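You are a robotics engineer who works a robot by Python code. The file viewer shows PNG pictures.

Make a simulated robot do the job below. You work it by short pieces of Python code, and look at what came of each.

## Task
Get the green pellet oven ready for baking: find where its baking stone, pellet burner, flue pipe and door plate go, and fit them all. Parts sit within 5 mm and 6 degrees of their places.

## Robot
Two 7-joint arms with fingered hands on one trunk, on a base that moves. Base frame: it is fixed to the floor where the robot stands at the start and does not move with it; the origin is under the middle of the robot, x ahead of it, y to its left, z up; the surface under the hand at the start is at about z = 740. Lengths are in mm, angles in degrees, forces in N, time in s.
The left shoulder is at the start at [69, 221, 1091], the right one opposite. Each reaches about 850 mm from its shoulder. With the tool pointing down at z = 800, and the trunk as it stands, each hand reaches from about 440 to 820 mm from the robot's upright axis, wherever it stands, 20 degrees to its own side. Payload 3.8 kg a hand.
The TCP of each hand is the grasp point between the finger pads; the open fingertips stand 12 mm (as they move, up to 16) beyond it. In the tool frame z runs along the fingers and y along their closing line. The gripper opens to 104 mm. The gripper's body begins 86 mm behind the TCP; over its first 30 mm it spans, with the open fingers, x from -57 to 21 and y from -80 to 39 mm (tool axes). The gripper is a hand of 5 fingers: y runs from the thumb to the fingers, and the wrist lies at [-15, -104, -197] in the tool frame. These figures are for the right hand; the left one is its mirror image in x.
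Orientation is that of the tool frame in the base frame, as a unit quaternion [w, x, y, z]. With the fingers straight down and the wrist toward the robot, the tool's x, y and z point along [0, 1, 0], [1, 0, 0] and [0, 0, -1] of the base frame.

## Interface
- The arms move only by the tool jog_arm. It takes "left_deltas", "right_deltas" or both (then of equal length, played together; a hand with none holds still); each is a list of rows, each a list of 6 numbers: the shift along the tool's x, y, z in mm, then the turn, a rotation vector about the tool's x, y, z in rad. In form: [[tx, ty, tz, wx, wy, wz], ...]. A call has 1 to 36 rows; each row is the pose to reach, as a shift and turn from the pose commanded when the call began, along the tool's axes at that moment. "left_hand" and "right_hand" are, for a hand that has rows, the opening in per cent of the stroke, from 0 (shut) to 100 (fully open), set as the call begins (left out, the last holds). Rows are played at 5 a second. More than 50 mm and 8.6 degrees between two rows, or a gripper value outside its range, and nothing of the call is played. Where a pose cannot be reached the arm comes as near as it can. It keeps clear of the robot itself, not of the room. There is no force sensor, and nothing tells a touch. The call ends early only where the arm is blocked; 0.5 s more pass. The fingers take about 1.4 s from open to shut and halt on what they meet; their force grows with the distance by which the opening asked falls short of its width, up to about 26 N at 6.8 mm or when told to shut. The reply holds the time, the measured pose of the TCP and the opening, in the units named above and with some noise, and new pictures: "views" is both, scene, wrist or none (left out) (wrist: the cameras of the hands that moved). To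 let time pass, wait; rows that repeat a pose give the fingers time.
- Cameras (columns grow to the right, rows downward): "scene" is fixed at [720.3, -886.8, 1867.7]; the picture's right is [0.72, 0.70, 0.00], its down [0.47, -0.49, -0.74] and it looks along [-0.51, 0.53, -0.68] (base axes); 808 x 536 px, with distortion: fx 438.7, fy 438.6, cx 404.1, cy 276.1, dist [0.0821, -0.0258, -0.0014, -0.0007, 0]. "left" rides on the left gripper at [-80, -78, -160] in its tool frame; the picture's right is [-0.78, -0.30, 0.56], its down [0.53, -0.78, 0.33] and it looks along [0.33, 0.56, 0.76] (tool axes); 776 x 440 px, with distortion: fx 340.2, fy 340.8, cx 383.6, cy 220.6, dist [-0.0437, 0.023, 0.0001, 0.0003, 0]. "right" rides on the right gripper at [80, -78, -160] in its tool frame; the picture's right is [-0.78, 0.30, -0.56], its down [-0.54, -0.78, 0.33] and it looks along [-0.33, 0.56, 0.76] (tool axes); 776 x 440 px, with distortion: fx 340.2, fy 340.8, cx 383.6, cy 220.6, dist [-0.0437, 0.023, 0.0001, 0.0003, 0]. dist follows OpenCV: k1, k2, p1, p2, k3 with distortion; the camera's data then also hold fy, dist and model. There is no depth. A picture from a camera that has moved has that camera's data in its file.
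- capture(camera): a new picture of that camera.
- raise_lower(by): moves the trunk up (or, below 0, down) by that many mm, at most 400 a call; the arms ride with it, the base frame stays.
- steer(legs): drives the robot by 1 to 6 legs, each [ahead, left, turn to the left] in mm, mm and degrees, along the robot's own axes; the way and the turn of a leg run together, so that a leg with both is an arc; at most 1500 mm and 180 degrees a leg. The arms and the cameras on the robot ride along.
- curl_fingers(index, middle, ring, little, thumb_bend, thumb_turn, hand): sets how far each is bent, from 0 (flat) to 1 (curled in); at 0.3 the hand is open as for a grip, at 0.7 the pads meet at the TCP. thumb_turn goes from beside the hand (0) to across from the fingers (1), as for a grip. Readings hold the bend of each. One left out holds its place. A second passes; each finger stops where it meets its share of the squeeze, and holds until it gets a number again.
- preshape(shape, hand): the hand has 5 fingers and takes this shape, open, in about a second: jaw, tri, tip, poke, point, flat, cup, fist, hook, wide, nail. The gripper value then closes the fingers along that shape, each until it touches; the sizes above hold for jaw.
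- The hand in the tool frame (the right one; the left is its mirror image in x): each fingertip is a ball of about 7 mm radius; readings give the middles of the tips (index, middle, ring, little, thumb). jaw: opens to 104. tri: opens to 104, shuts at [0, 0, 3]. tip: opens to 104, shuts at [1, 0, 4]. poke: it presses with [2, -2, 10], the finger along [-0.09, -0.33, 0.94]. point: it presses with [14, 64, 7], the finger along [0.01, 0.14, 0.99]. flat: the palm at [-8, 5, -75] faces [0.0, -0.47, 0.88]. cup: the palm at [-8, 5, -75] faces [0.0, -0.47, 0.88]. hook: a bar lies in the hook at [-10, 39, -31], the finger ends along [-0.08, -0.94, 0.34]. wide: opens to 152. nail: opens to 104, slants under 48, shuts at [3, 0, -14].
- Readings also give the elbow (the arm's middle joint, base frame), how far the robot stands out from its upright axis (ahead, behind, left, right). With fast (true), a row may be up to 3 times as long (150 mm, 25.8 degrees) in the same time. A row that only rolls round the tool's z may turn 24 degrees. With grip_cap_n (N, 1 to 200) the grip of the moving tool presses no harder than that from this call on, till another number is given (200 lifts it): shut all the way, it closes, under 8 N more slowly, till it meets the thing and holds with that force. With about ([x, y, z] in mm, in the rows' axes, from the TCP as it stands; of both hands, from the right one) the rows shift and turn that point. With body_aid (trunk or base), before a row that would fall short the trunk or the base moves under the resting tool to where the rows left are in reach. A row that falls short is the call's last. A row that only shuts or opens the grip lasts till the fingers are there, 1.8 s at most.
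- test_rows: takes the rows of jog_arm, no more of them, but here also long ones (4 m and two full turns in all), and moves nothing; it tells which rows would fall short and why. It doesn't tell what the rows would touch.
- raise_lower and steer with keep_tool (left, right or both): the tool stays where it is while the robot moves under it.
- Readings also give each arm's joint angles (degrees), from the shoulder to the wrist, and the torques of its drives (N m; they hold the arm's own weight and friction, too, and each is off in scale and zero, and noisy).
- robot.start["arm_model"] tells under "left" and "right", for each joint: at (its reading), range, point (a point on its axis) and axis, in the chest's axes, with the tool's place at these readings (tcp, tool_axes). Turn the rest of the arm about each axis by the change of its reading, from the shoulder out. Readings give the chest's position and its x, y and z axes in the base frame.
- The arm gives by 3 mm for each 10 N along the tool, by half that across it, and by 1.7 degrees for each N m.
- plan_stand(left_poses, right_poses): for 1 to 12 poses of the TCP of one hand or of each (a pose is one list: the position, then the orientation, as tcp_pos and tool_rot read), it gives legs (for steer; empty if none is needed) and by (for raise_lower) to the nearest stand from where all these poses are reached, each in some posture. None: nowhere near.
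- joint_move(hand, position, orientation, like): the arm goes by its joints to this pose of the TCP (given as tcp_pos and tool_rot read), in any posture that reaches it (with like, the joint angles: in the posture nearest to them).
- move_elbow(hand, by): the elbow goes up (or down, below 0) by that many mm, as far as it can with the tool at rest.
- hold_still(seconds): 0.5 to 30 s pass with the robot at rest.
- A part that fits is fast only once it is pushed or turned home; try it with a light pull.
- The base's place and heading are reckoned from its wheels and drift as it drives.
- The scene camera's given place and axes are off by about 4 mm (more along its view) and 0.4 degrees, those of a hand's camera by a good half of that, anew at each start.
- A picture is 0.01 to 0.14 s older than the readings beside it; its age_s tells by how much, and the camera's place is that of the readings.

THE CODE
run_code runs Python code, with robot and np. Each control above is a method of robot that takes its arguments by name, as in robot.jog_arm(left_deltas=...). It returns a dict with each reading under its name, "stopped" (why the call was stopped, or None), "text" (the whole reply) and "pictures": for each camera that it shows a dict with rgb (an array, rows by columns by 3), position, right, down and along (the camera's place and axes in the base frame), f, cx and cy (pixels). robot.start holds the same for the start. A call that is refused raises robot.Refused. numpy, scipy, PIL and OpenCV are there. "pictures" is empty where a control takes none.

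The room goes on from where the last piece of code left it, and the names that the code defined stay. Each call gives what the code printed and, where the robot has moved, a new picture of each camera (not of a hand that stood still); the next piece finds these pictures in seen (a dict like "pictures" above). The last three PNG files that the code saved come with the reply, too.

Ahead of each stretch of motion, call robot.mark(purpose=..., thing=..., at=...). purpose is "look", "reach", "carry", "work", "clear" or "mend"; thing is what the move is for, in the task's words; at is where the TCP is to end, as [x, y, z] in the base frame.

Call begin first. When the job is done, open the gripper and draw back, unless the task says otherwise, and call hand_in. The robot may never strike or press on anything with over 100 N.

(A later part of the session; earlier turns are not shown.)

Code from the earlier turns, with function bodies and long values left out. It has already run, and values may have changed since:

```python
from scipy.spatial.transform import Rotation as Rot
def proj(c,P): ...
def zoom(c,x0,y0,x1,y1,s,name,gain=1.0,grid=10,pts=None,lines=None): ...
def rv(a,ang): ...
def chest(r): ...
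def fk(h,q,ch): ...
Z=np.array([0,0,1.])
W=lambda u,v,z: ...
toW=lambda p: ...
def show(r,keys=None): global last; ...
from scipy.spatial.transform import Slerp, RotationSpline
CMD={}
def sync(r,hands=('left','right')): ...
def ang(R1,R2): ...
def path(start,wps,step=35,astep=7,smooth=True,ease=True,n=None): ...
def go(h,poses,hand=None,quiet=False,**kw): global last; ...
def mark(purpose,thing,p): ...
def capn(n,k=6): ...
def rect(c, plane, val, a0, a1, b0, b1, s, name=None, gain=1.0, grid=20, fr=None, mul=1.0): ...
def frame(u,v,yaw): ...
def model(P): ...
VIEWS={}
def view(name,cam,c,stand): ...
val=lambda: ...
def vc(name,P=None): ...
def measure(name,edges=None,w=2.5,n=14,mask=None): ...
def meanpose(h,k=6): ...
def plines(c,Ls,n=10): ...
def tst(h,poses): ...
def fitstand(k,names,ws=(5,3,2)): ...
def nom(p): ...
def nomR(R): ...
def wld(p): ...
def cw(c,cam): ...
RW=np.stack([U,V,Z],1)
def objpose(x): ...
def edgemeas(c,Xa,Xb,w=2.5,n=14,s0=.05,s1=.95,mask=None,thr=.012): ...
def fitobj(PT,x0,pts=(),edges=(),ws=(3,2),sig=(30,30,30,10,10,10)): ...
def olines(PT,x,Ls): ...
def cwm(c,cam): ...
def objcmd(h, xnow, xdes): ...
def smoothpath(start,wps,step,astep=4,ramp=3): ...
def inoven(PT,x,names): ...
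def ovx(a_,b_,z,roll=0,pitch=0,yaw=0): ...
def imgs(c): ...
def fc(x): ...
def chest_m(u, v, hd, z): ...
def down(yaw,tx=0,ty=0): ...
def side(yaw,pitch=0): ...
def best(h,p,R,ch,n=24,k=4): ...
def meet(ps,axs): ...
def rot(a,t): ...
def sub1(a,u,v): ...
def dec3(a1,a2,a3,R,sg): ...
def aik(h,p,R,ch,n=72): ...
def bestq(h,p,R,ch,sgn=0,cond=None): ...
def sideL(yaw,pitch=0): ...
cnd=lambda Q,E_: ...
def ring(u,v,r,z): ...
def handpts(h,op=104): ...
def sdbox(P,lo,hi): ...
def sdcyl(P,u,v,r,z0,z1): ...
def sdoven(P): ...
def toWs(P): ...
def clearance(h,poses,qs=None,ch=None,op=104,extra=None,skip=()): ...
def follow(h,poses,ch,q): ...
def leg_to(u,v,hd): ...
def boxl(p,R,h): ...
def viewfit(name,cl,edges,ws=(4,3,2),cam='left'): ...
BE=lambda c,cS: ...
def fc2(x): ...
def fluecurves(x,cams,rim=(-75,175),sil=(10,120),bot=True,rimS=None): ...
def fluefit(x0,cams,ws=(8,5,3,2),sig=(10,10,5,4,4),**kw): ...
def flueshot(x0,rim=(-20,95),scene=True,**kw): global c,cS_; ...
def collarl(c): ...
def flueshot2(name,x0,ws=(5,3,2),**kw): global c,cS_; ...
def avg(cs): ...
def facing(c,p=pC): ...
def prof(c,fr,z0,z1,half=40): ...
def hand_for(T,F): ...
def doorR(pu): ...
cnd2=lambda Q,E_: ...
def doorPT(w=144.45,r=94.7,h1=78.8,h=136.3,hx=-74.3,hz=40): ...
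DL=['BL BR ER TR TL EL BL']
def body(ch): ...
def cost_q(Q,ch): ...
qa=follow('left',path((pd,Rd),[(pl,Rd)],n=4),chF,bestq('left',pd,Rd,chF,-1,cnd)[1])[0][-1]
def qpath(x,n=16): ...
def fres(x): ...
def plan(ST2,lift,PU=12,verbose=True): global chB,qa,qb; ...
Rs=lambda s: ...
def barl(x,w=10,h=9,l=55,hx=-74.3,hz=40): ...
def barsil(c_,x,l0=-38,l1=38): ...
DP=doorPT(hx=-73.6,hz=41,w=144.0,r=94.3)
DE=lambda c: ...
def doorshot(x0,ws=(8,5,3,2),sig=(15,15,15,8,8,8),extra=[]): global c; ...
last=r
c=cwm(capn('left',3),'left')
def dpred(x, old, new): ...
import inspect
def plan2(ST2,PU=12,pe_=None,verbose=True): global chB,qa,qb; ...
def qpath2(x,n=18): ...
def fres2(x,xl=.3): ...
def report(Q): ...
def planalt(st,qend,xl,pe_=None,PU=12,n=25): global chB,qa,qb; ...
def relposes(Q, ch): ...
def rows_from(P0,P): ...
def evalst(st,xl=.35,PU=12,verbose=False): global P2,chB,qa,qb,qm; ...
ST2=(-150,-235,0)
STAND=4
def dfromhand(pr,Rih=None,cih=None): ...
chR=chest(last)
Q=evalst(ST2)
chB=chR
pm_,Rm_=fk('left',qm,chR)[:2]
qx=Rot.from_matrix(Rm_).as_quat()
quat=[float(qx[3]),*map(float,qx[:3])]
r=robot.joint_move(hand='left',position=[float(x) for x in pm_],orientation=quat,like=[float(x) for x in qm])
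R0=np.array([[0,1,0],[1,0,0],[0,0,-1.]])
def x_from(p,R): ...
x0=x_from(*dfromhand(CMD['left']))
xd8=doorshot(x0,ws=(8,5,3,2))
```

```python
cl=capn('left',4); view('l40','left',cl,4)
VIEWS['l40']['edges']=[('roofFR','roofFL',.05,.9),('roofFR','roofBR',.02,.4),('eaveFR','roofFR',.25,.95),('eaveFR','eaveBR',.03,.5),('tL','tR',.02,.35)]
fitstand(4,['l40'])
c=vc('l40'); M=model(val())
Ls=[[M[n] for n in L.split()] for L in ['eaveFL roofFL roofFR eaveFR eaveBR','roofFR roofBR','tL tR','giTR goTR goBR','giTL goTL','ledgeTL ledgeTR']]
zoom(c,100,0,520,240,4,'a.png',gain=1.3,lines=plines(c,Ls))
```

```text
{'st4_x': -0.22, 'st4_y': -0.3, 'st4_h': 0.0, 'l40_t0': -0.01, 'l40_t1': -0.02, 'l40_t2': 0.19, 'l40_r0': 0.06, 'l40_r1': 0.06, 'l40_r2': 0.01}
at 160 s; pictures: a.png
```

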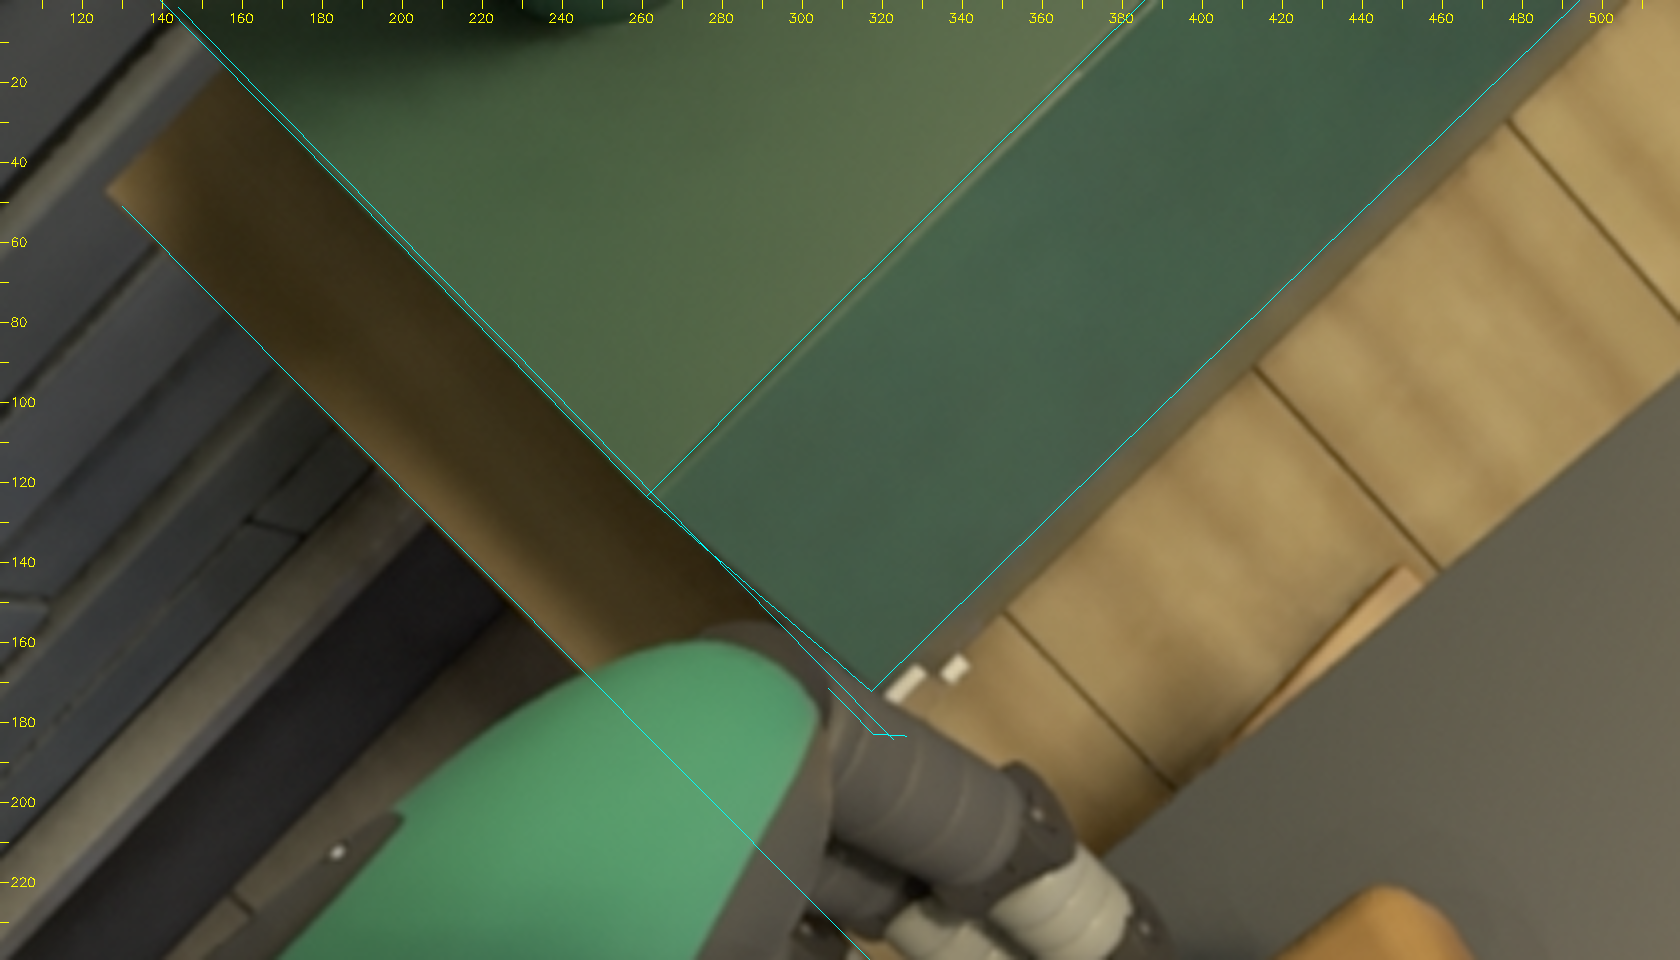

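```python
DU={n:(-p[2],-p[1],-p[0]) for n,p in DP.items()}
RDU=np.array([[0,0,-1.],[0,-1,0],[-1,0,0]])   # columns: DP axes in DU frame
def hand_for(xu,rot,cc):
    # hand pose (robot frame) that puts the door, upright-frame pose xu, given in-hand rot / handle centre
    p,Ru=objpose(xu); Rdp=Ru@RDU; Rih_=Rot.from_rotvec(np.radians(rot)).as_matrix()@R0; Rw=Rdp@Rih_.T
    pw=p+Ru@np.array(DU['c'],float)-Rw@np.array(cc); return nom(pw),nomR(Rw)
def door_from(pr,rot,cc):
    Rw=rv(Z,val()[f'st{STAND}_h'])@pr[1]; Ru=Rw@Rot.from_rotvec(np.radians(rot)).as_matrix()@R0@RDU.T
    return x_from(wld(pr[0])+Rw@np.array(cc)-Ru@np.array(DU['c'],float),Ru)
rot_p,c_p=[-7,-3.2,-3.2],[6.7,-3,2.8]
xpre=ovx(-25,0,866,0,-2.5,0); tgt=hand_for(xpre,rot_p,c_p); print(toW(tgt[0]),toW(tgt[1][:,2]),toW(tgt[1][:,1]),door_from(tgt,rot_p,c_p))
inoven(DU,xpre,['B','T','c'])
Rih_=Rot.from_rotvec(np.radians(rot_p)).as_matrix()@R0
ring=[np.array(DP[n],float) for n in 'BL BR ER TR TL EL BL'.split()]; pts=np.vstack([np.linspace(a,b,5)[:-1] for a,b in zip(ring[:-1],ring[1:])]+[np.linspace(ring[0],ring[1],9)])
dload=np.c_[(pts-np.array(DP['c']))@Rih_.T+c_p,np.full(len(pts),2.)]
Pq=[fk('left',q,chR)[:2] for q in Q[8:]]
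wp=[Pq[1],Pq[2],Pq[3],Pq[4],(W(176,305,1035),Pq[5][1]),(W(198,358,985),Slerp([0,1],Rot.from_matrix([Pq[6][1],tgt[1]]))(.35).as_matrix()),tgt]
ps=smoothpath(CMD['left'],wp,22,astep=5.5,ramp=3); print(len(ps))
qs,es=follow('left',ps,chR,np.array(last['left_joint angles'])); print(es.max()); pen,nm=cost_q(qs,chR); print(nm)
for (p,R),q,pe in zip(ps,qs,pen): print(np.round(q),np.round(toW(p)),np.round(toW(R[:,2])*100),'xz',round(R[2,0],2),np.round(pe))
print(tst('left',ps))
```

```text
[241.6 385.1 934.7] [ 1.  -0.1  0.2] [ 0.2  0.1 -1. ] [287.4 377.4 866.    0.   -2.5  -0.5]
B [-25.   0. 866.]
T [ -30.9    0.  1002.2]
c [-69.2   0.  937.7]
24
0.01983067523151063
['table', 'wall', 'oven', 'flue', 'rest', 'body']
[ 16.  58.   6. 104.  68. -97.  93.] [ 308.  140. 1034.] [ 14. -71. -69.] xz -0.31 [177. 313.  85. 124. 177. 209.]
[ 13.  58.  10. 105.  69. -97.  94.] [ 302.  139. 1034.] [ 16. -73. -67.] xz -0.32 [177. 314.  89. 120. 176. 208.]
[  8.  56.  15. 107.  71. -96.  96.] [ 293.  137. 1035.] [ 19. -76. -62.] xz -0.33 [177. 317.  98. 115. 176. 206.]
[  1.  53.  22. 110.  72. -96.  98.] [ 279.  136. 1035.] [ 24. -80. -56.] xz -0.35 [179. 324. 107. 113. 179. 199.]
[ -4.  49.  29. 114.  73. -96. 100.] [ 264.  136. 1036.] [ 30. -81. -50.] xz -0.36 [184. 325. 112. 116. 184. 188.]
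[ -9.  45.  36. 116.  74. -97. 101.] [ 246.  148. 1038.] [ 37. -81. -45.] xz -0.36 [191. 313. 109. 121. 192. 177.]
[-12.  41.  42. 118.  74. -98. 103.] [ 229.  162. 1040.] [ 44. -80. -42.] xz -0.35 [198. 301.  91. 121. 201. 166.]
[-15.  37.  48. 120.  74. -99. 104.] [ 212.  176. 1043.] [ 51. -77. -39.] xz -0.35 [206. 290.  76. 101. 211. 154.]
[ -17.   34.   53.  122.   74. -100.  106.] [ 197.  192. 1046.] [ 57. -74. -36.] xz -0.34 [214. 273.  68.  87. 222. 143.]
[ -18.   31.   57.  122.   74. -100.  107.] [ 185.  209. 1049.] [ 64. -70. -33.] xz -0.34 [219. 254.  75.  79. 233. 133.]
[-19.  29.  60. 122.  74. -99. 109.] [ 175.  226. 1051.] [ 70. -65. -30.] xz -0.34 [223. 236.  83.  79. 241. 123.]
[-19.  27.  63. 122.  74. -99. 110.] [ 168.  244. 1052.] [ 76. -59. -25.] xz -0.33 [225. 219.  89.  85. 246. 114.]
[-18.  25.  65. 120.  73. -97. 111.] [ 167.  263. 1051.] [ 82. -54. -20.] xz -0.32 [222. 201.  91.  87. 245. 107.]
[-17.  24.  66. 117.  73. -94. 111.] [ 170.  283. 1045.] [ 86. -49. -15.] xz -0.31 [212. 182.  86.  89. 236. 101.]
[-15.  22.  66. 114.  72. -91. 111.] [ 175.  301. 1037.] [ 90. -43.  -9.] xz -0.28 [201. 165.  79.  96. 222.  94.]
[-14.  21.  66. 111.  72. -89. 112.] [ 179.  316. 1028.] [ 93. -37.  -3.] xz -0.25 [193. 153.  72. 105. 209.  87.]
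[-12.  19.  66. 108.  71. -86. 112.] [ 183.  330. 1017.] [ 95. -31.   3.] xz -0.22 [184. 143.  65. 112. 197.  78.]
[-10.  17.  66. 105.  71. -83. 113.] [ 189.  344. 1003.] [ 97. -24.   8.] xz -0.17 [175. 128.  59. 118. 184.  71.]
[ -8.  16.  65. 102.  70. -79. 113.] [197. 357. 987.] [ 98. -17.  12.] xz -0.13 [164. 114.  55. 117. 171.  65.]
[ -6.  16.  64.  98.  69. -76. 112.] [208. 367. 971.] [ 98. -13.  14.] xz -0.1 [154. 103.  48. 110. 158.  64.]
[ -4.  16.  63.  94.  68. -74. 111.] [222. 376. 956.] [ 98. -10.  15.] xz -0.08 [142.  95.  37.  99. 146.  66.]
[ -2.  17.  62.  90.  67. -72. 111.] [232. 381. 945.] [98. -8. 16.] xz -0.07 [133.  89.  28.  88. 138.  67.]
[ -1.  17.  61.  88.  67. -71. 110.] [239. 384. 938.] [98. -7. 16.] xz -0.06 [127.  86.  19.  81. 134.  68.]
[ -1.  17.  61.  88.  67. -70. 110.] [242. 385. 935.] [98. -7. 16.] xz -0.06 [125.  85.  15.  79. 133.  68.]
every row is in reach
at 160 s; pictures: scene
```

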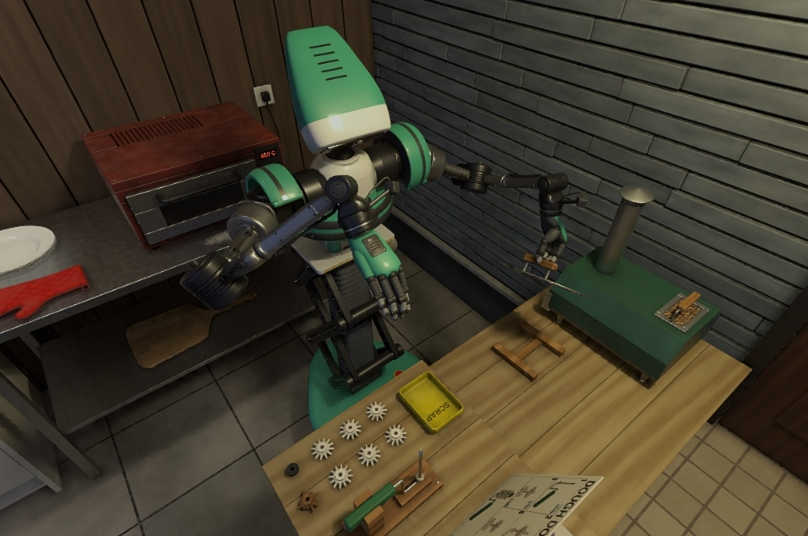

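```python
mark('carry','door plate',tgt[0])
r=go('left',ps); print(r['left_fingertips'],r['chest position'])
```

```text
left t 165.4 stopped None tcpW [242.1 384.  932.2] err [ 0.5 -1.1 -2.5] angerr [-0.4  0.3 -0.1] open 16.0
   q [-2.4, 17.5, 59.2, 88.0, 68.5, -68.9, 111.2] tq [5.87, 11.9, 2.41, 10.22, 1.66, 1.03, 0.03] elbow [-139.1   97.3  973.4] out [538.0, 368.0, 664.0, 513.0]
[[-6.0, 16.0, 3.9], [10.4, 14.5, 3.4], [27.8, 13.5, 0.8], [42.8, 9.8, -11.5], [-0.6, -16.3, 2.6]] [-196.9, -211.9, 1247.0]
at 165 s; pictures: scene, left
```

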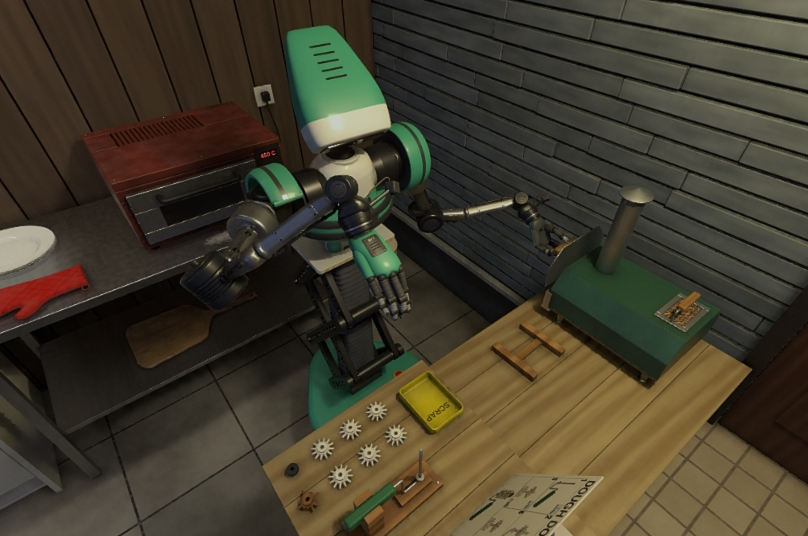

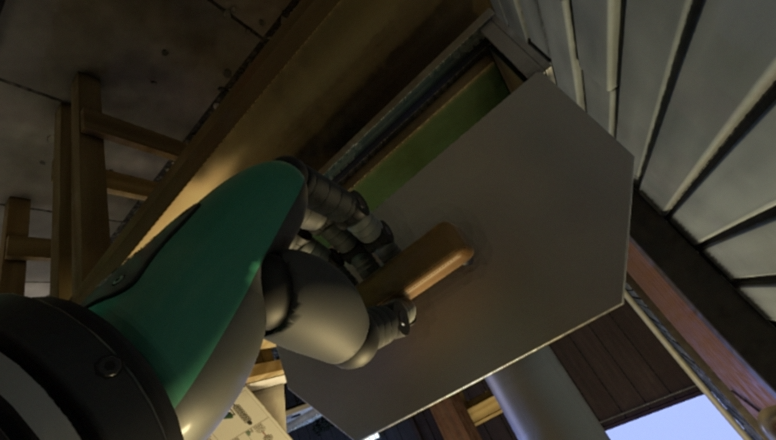

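```python
cl=capn('left',8); cs=cw(capn('scene',8),'scene')
c=cwm(cl,'left'); M=model(val())
xu0=door_from(meanpose('left'),rot_p,c_p); print(xu0)
xu=fitobj(DU,xu0,edges=DE(c),ws=(5,3,2),sig=(15,15,15,8,8,8)); inoven(DU,xu,['BR','BL','TR','TL','c'])
OL=['eaveFL roofFL roofFR eaveFR','tL tR','giBR giTR goTR goBR','giBL giTL goTL goBL','ledgeTL ledgeTR','ledgeBL ledgeBR','floorL floorR','floorL ieaveL']
Ls=[[M[n] for n in L.split()] for L in OL]
zoom(c,420,0,660,200,6,'a.png',gain=1.8,lines=plines(c,Ls)+plines(c,olines(DU,xu,DL)))
zoom(c,420,0,660,200,6,'b.png',gain=1.8)
zoom(cs,520,210,640,330,9,'c.png',gain=1.6,lines=plines(cs,Ls[:4])+plines(cs,olines(DU,xu,DL)))
```

```text
[287.8 373.8 861.6  -0.5  -2.1  -0.5]
pose [286.86, 374.61, 860.93, -0.56, -1.18, -0.38] sd [0.52, 0.17, 0.14, 0.12, 0.48, 0.32] rms 0.59 n 64
BR [-25.8 141.2 859.5]
BL [ -25.3 -146.8  862.3]
TR [-28.5  92.8 996.3]
TL [-28.2 -95.8 998.1]
c [-68.   -2.2 933.7]
at 165 s; pictures: a.png, b.png, c.png
```

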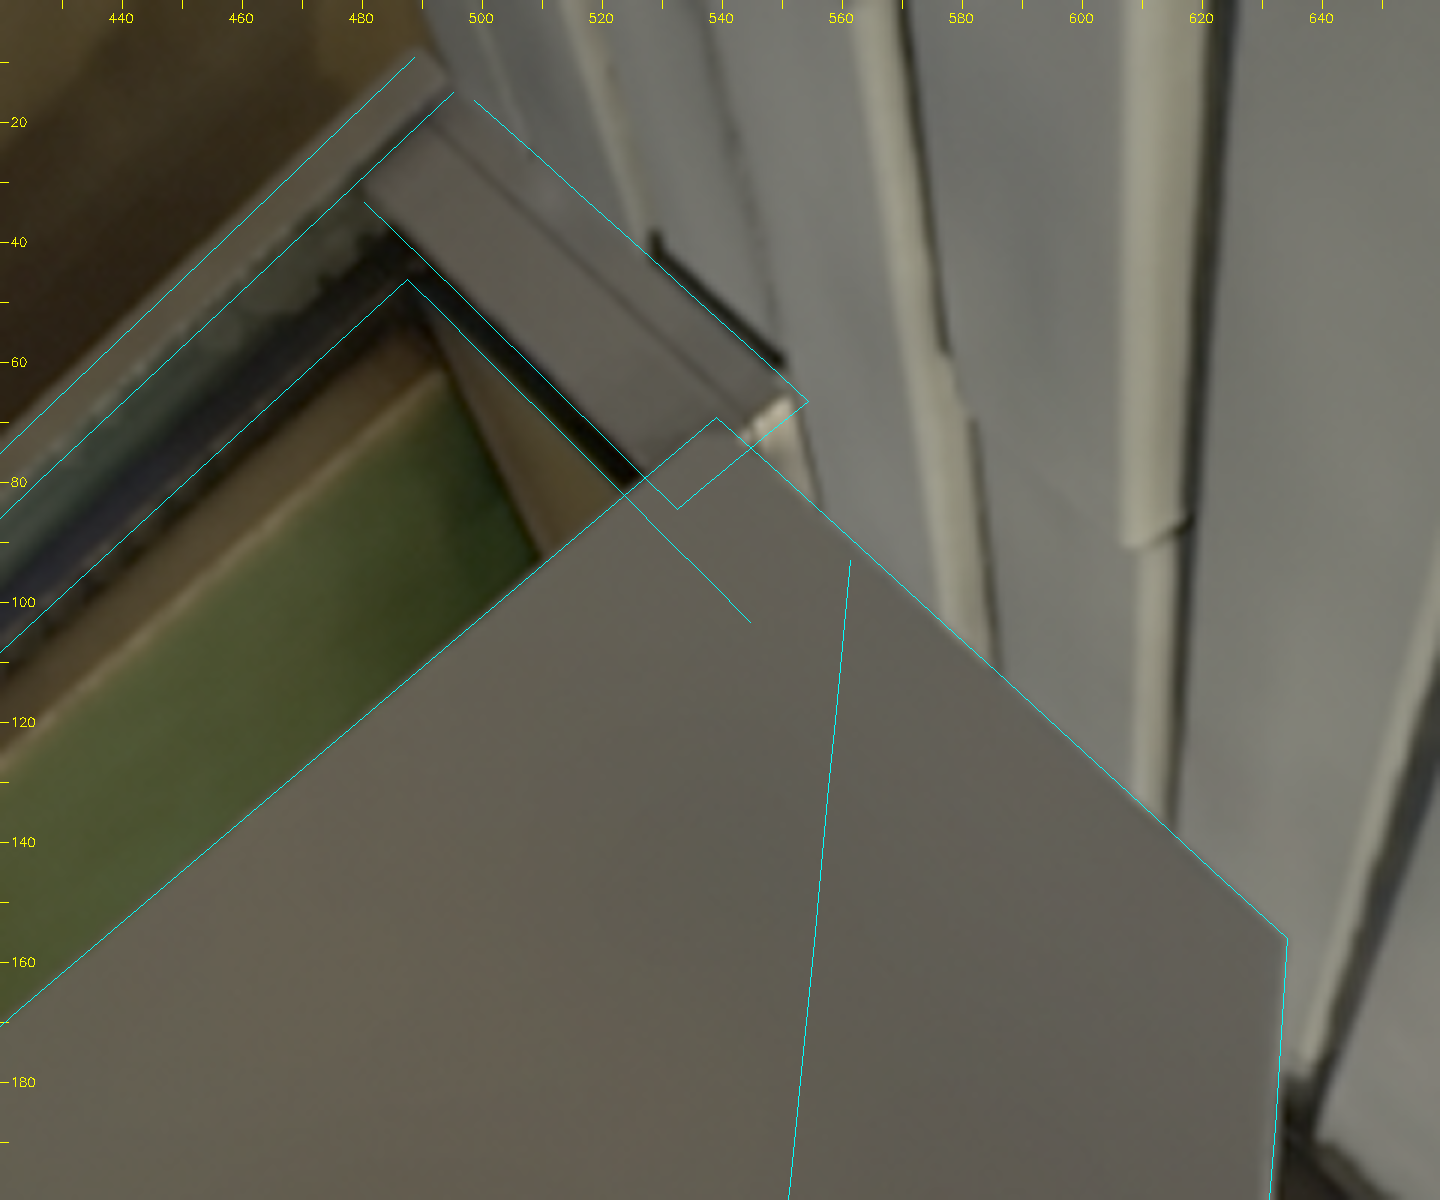

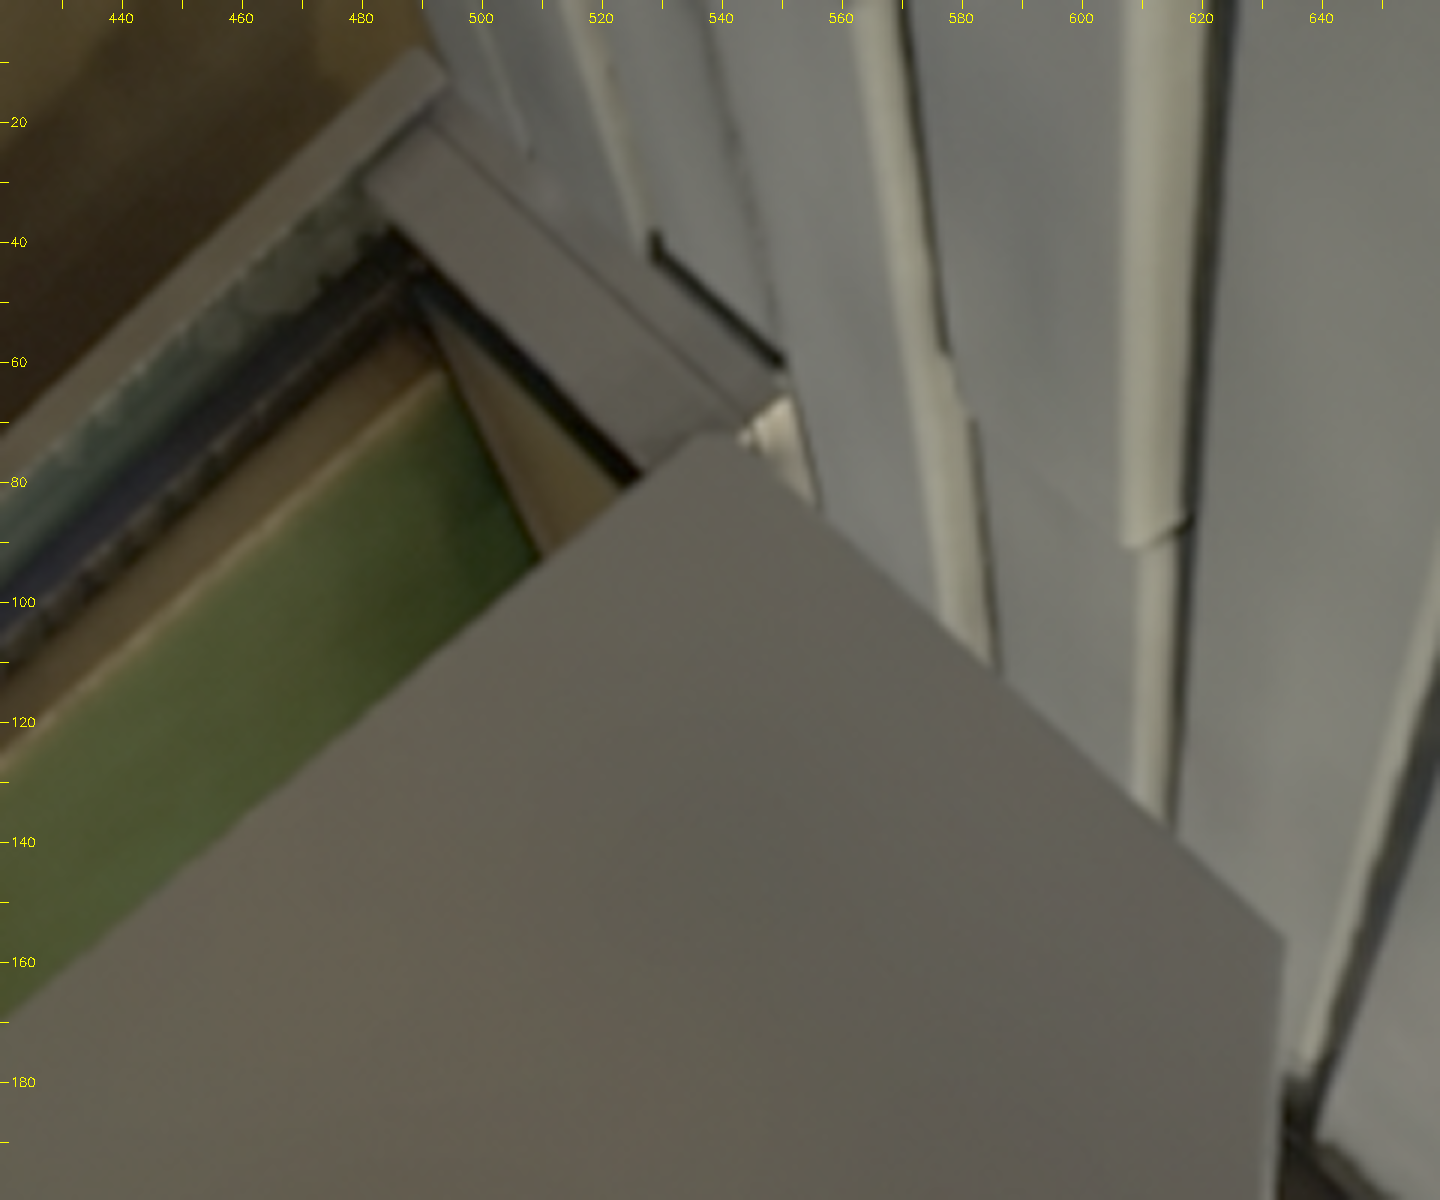

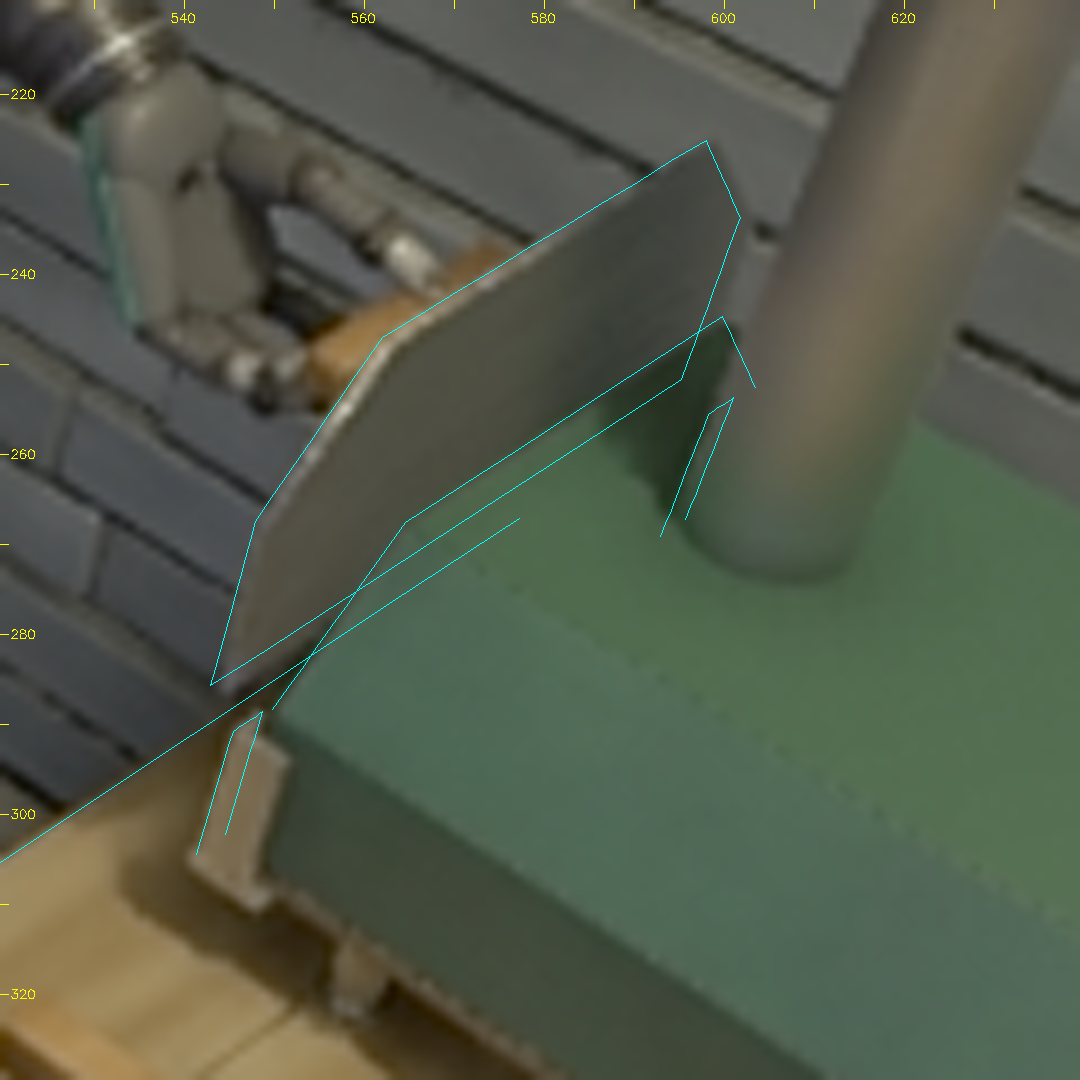

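```python
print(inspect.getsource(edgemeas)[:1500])
def both(name,xu0,oe='ledgeTL-ledgeTR-.02-.3 ledgeBL-ledgeBR-.02-.3 giBL-giTL-.3-.85 tL-tR-.05-.3',scene=True,de=None,se=None):
    global c,cs
    cl=capn('left',8); cs=cw(capn('scene',8),'scene')
    c=viewfit(name,cl,oe,ws=(3,2))
    ed=(de or DE)(c)+((se or (lambda cs:[(cs,'TL','TR',.05,.95),(cs,'EL','TL',.1,.9),(cs,'BL','EL',.15,.9)]))(cs) if scene else [])
    x=fitobj(DU,xu0,edges=ed,ws=(4,2.5,2),sig=(15,15,15,8,8,8)); inoven(DU,x,['BR','BL','TR','TL','c']); return x
xu=both('l41',xu); xu_=both('l41',xu,scene=False)
P=val(); fr=frame(P['ou'],P['ov'],P['oy'])
rect(c,'u',-8.8,170,100,775,875,10,'a.png',gain=1.8,grid=10,fr=fr)
rect(c,'z',855.2,170,120,-30,20,16,'b.png',gain=1.8,grid=10,fr=fr)
```

```text
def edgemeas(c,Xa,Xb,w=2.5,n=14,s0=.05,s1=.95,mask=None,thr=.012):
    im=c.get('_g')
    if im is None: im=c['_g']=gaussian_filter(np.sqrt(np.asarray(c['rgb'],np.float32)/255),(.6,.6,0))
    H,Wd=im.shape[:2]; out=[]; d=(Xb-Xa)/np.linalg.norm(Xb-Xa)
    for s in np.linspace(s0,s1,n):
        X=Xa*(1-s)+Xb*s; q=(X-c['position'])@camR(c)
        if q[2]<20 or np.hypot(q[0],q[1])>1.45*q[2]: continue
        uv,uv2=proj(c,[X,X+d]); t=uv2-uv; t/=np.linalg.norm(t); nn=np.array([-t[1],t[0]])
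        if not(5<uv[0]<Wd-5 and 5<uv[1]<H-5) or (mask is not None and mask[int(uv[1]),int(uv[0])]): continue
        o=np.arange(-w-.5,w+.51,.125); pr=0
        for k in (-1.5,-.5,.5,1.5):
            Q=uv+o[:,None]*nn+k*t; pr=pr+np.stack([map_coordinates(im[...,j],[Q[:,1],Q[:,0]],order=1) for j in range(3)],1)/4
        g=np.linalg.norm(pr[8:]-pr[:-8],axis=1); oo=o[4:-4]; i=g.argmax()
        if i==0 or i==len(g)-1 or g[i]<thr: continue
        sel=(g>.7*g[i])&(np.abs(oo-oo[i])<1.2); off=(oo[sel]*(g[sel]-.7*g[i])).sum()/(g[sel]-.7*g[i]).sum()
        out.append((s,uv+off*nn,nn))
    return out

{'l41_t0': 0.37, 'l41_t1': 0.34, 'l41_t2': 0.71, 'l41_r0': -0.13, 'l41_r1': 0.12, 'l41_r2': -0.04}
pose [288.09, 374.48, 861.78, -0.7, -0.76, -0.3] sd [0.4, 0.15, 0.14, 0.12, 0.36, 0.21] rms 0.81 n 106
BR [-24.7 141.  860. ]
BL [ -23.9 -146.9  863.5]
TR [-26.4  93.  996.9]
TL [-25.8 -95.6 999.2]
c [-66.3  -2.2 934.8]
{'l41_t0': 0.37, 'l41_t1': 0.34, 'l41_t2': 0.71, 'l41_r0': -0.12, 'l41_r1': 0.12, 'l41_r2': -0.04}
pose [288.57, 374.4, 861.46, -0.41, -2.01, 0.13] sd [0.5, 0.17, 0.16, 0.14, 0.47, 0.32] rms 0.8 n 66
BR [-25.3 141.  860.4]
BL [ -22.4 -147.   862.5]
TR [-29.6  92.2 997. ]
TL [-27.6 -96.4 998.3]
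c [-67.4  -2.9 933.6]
at 165 s; pictures: a.png, b.png
```

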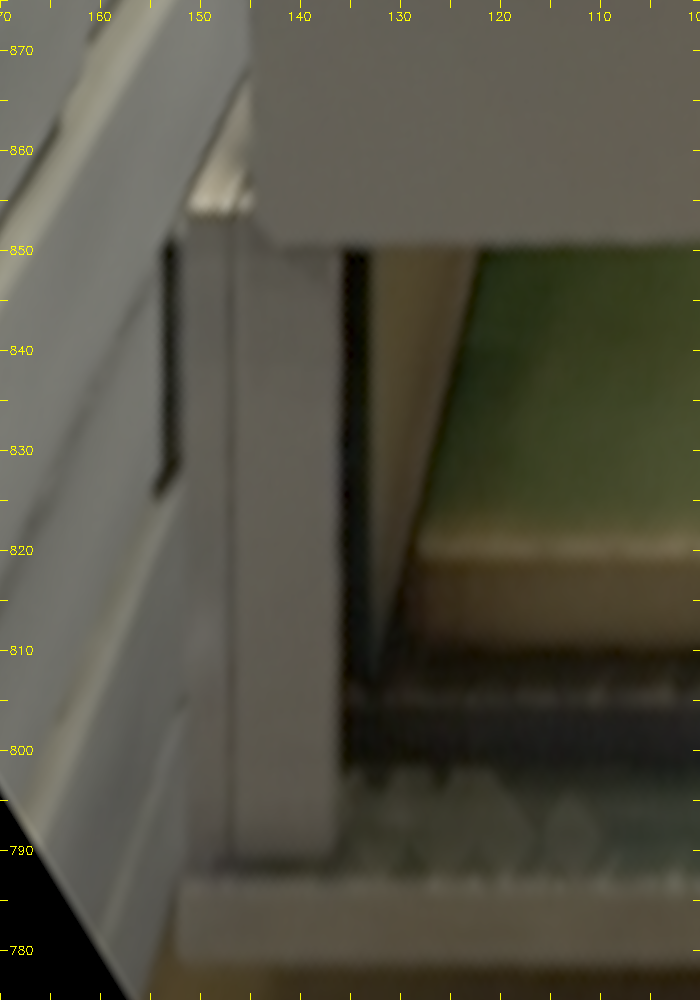

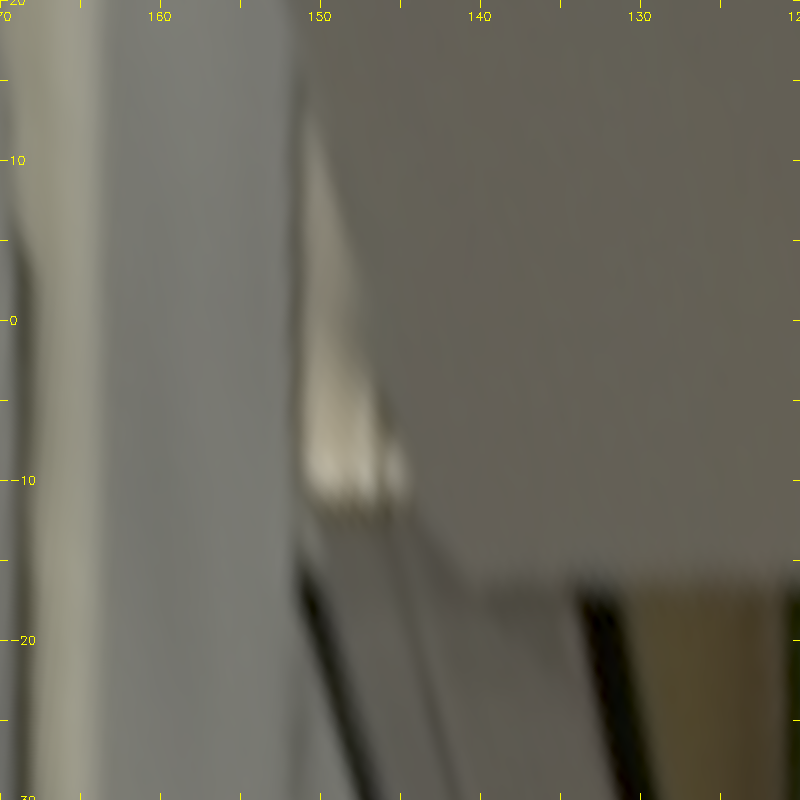

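```python
xnow=(xu+xu_)/2; xnow[4]=-1.2; print(xnow)
t1=objcmd('left',xnow,ovx(-10,0,862,0,-2.8,0)); t2=objcmd('left',xnow,ovx(-1.8,0,861.5,0,-3,0))
ps=path(CMD['left'],[t1,t2],n=6); print([np.round(toW(p),1).tolist() for p,R in ps])
mark('carry','door plate',objcmd('left',xnow,ovx(-4.5,0,790.6,0,0,0))[0])
r=go('left',ps)
```

```text
[288.3 374.4 861.6  -0.6  -1.2  -0.1]
[[243.7, 385.8, 934.6], [248.0, 386.7, 934.3], [252.3, 387.4, 934.0], [256.6, 387.8, 933.6], [260.1, 387.7, 933.3], [261.7, 387.5, 933.2]]
left t 166.9 stopped None tcpW [262.  386.4 930.7] err [ 0.3 -1.1 -2.5] angerr [-0.4  0.3  0. ] open 16.0
   q [0.6, 18.3, 57.7, 84.3, 68.6, -66.7, 108.8] tq [6.68, 12.7, 1.74, 10.16, 1.67, 0.94, 0.02] elbow [-124.    99.1  974.5] out [537.0, 368.0, 665.0, 513.0]
at 167 s; pictures: scene, left
```

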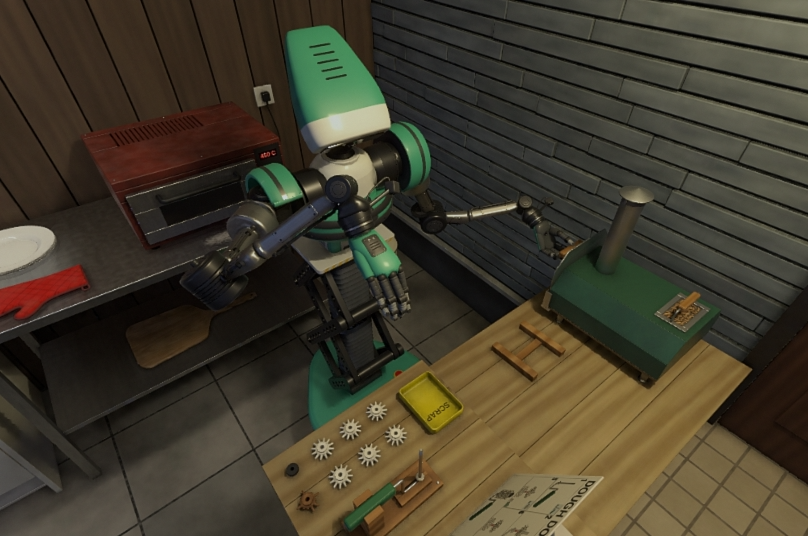

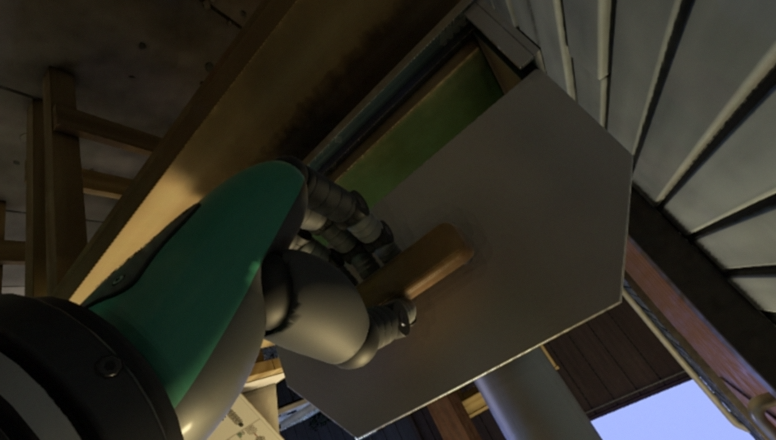

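```python
xu2=both('l42',ovx(-3,0,861.5,0,-2.5,0)); xu2_=both('l42',xu2,scene=False)
rect(c,'u',-4,170,100,825,885,12,'a.png',gain=1.8,grid=10,fr=fr)
rect(c,'z',854.2,170,120,-30,20,16,'b.png',gain=1.8,grid=10,fr=fr)
zoom(cs,530,255,580,315,18,'c.png',gain=1.6)
```

```text
{'l42_t0': 0.08, 'l42_t1': 0.1, 'l42_t2': 0.73, 'l42_r0': -0.07, 'l42_r1': 0.09, 'l42_r2': -0.08}
pose [306.39, 378.5, 860.86, 0.08, -0.58, -0.42] sd [0.42, 0.15, 0.14, 0.11, 0.35, 0.2] rms 0.7 n 107
BR [ -6.2 145.2 861.1]
BL [  -5.9 -142.8  860.7]
TR [ -7.5  95.3 997.3]
TL [ -7.3 -93.3 997. ]
c [-47.8   1.1 934. ]
{'l42_t0': 0.08, 'l42_t1': 0.1, 'l42_t2': 0.73, 'l42_r0': -0.07, 'l42_r1': 0.09, 'l42_r2': -0.08}
pose [306.29, 378.55, 860.8, 0.09, -0.66, -0.52] sd [0.58, 0.17, 0.14, 0.11, 0.51, 0.32] rms 0.57 n 66
BR [ -6.  145.3 861. ]
BL [  -6.3 -142.7  860.6]
TR [ -7.6  95.4 997.2]
TL [ -7.8 -93.2 996.9]
c [-48.    1.2 933.9]
at 167 s; pictures: a.png, b.png, c.png
```

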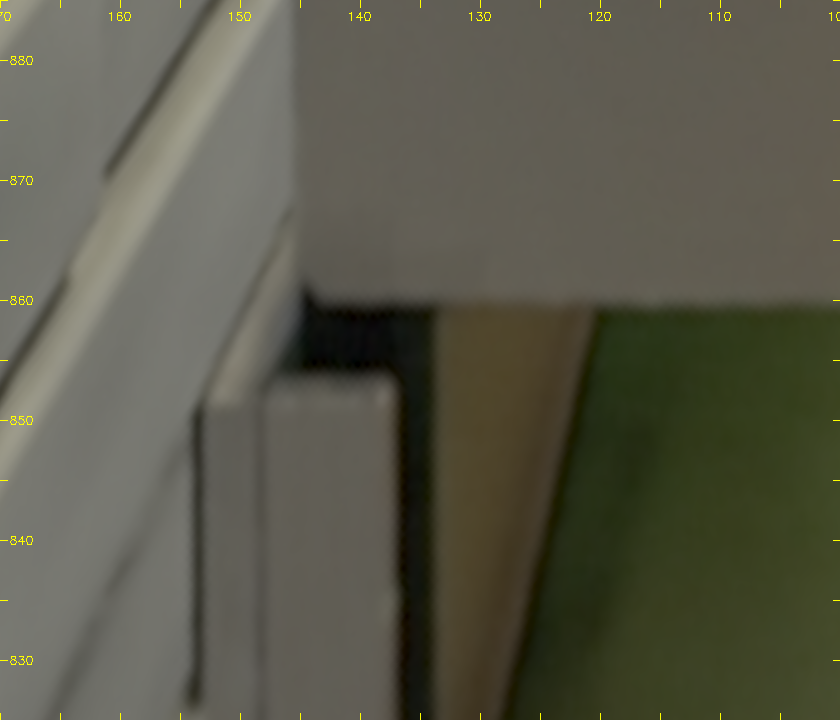

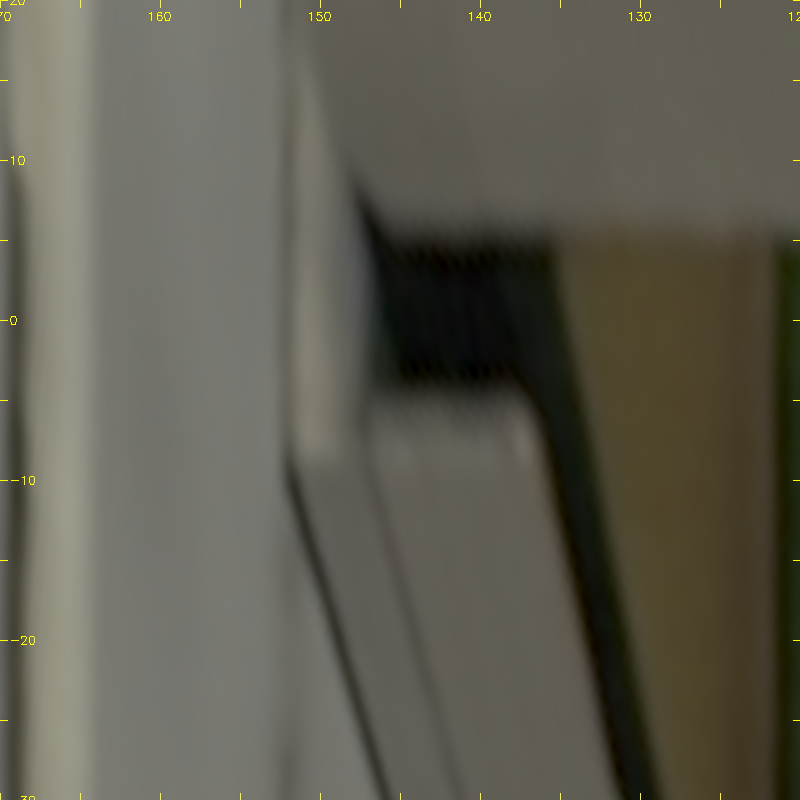

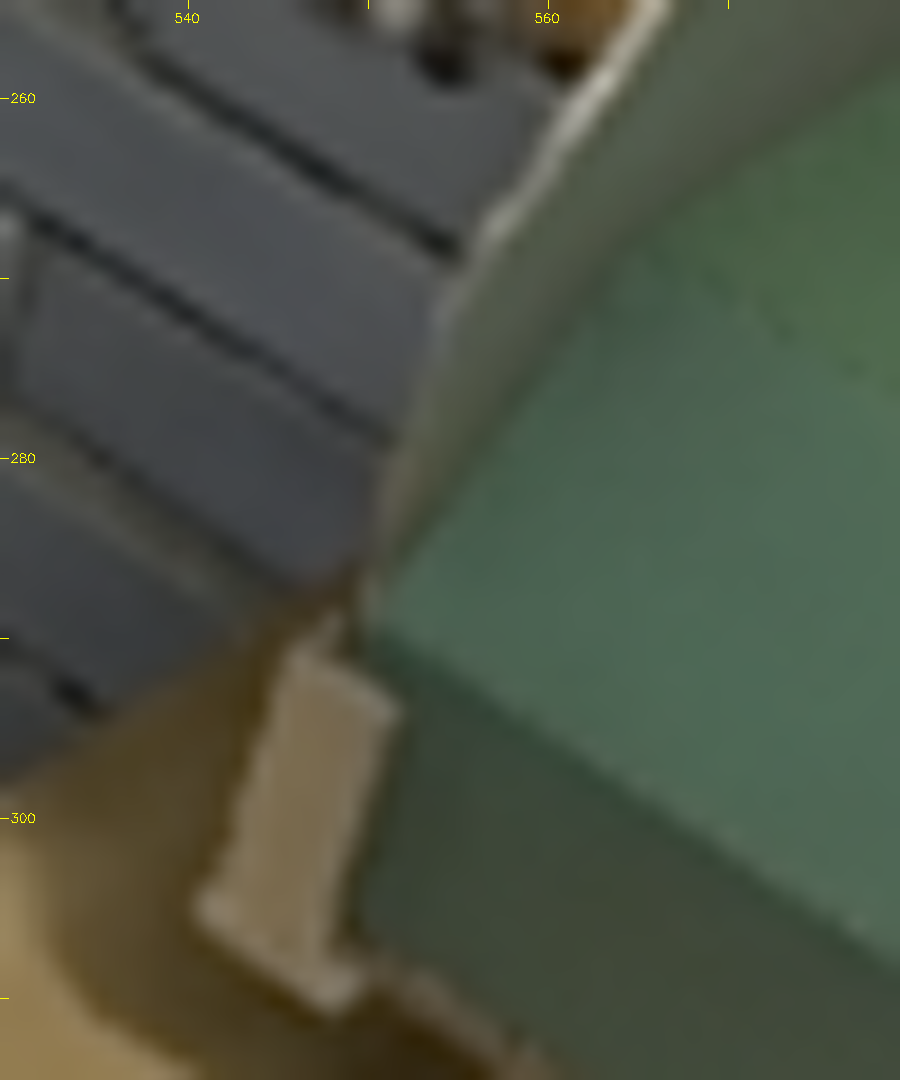

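```python
p0,R0c=CMD['left']; dv=nom(W(0,-.7,-16))-nom(W(0,0,0))
ps=[(p0+dv*t,R0c) for t in (.12,.32,.56,.8,1.)]
r=go('left',ps); print(r['left_fingertips'])
xu3=both('l43',ovx(-6,.5,845,0,-.6,0),oe='ledgeTL-ledgeTR-.04-.3 ledgeBL-ledgeBR-.04-.3 giBL-giTL-.3-.75 tL-tR-.1-.3',de=lambda c:[(c,'BR','BL',.06,.45),(c,'BR','ER',.3,.95),(c,'ER','TR'),(c,'TR','TL'),(c,'TL','EL',.05,.7)])
rect(c,'u',-6,170,100,815,885,12,'a.png',gain=1.8,grid=10,fr=fr)
zoom(cs,530,255,580,315,18,'c.png',gain=1.6)
```

```text
left t 168.4 stopped None tcpW [262.6 385.6 914.3] err [ 1.  -1.2 -2.9] angerr [-0.4  0.3  0.1] open 16.0
   q [0.8, 17.8, 57.6, 82.0, 69.2, -65.6, 106.1] tq [7.06, 12.68, 1.98, 10.31, 1.68, 0.82, 0.03] elbow [-124.    98.3  976.1] out [538.0, 368.0, 663.0, 513.0]
[[-5.6, 16.6, 4.1], [10.4, 14.5, 3.4], [27.8, 13.5, 0.8], [42.8, 9.8, -11.5], [-0.3, -17.1, 3.1]]
{'l43_t0': -0.25, 'l43_t1': -0.27, 'l43_t2': 0.65, 'l43_r0': 0.0, 'l43_r1': 0.04, 'l43_r2': -0.15}
pose [306.54, 377.58, 844.7, 0.02, -0.13, -0.46] sd [0.42, 0.16, 0.14, 0.12, 0.37, 0.2] rms 0.84 n 110
BR [ -5.9 144.3 844.8]
BL [  -5.9 -143.7  844.6]
TR [ -6.2  94.6 981. ]
TL [ -6.2 -94.  981. ]
c [-47.1   0.3 918.2]
at 168 s; pictures: scene, left, a.png, c.png
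```

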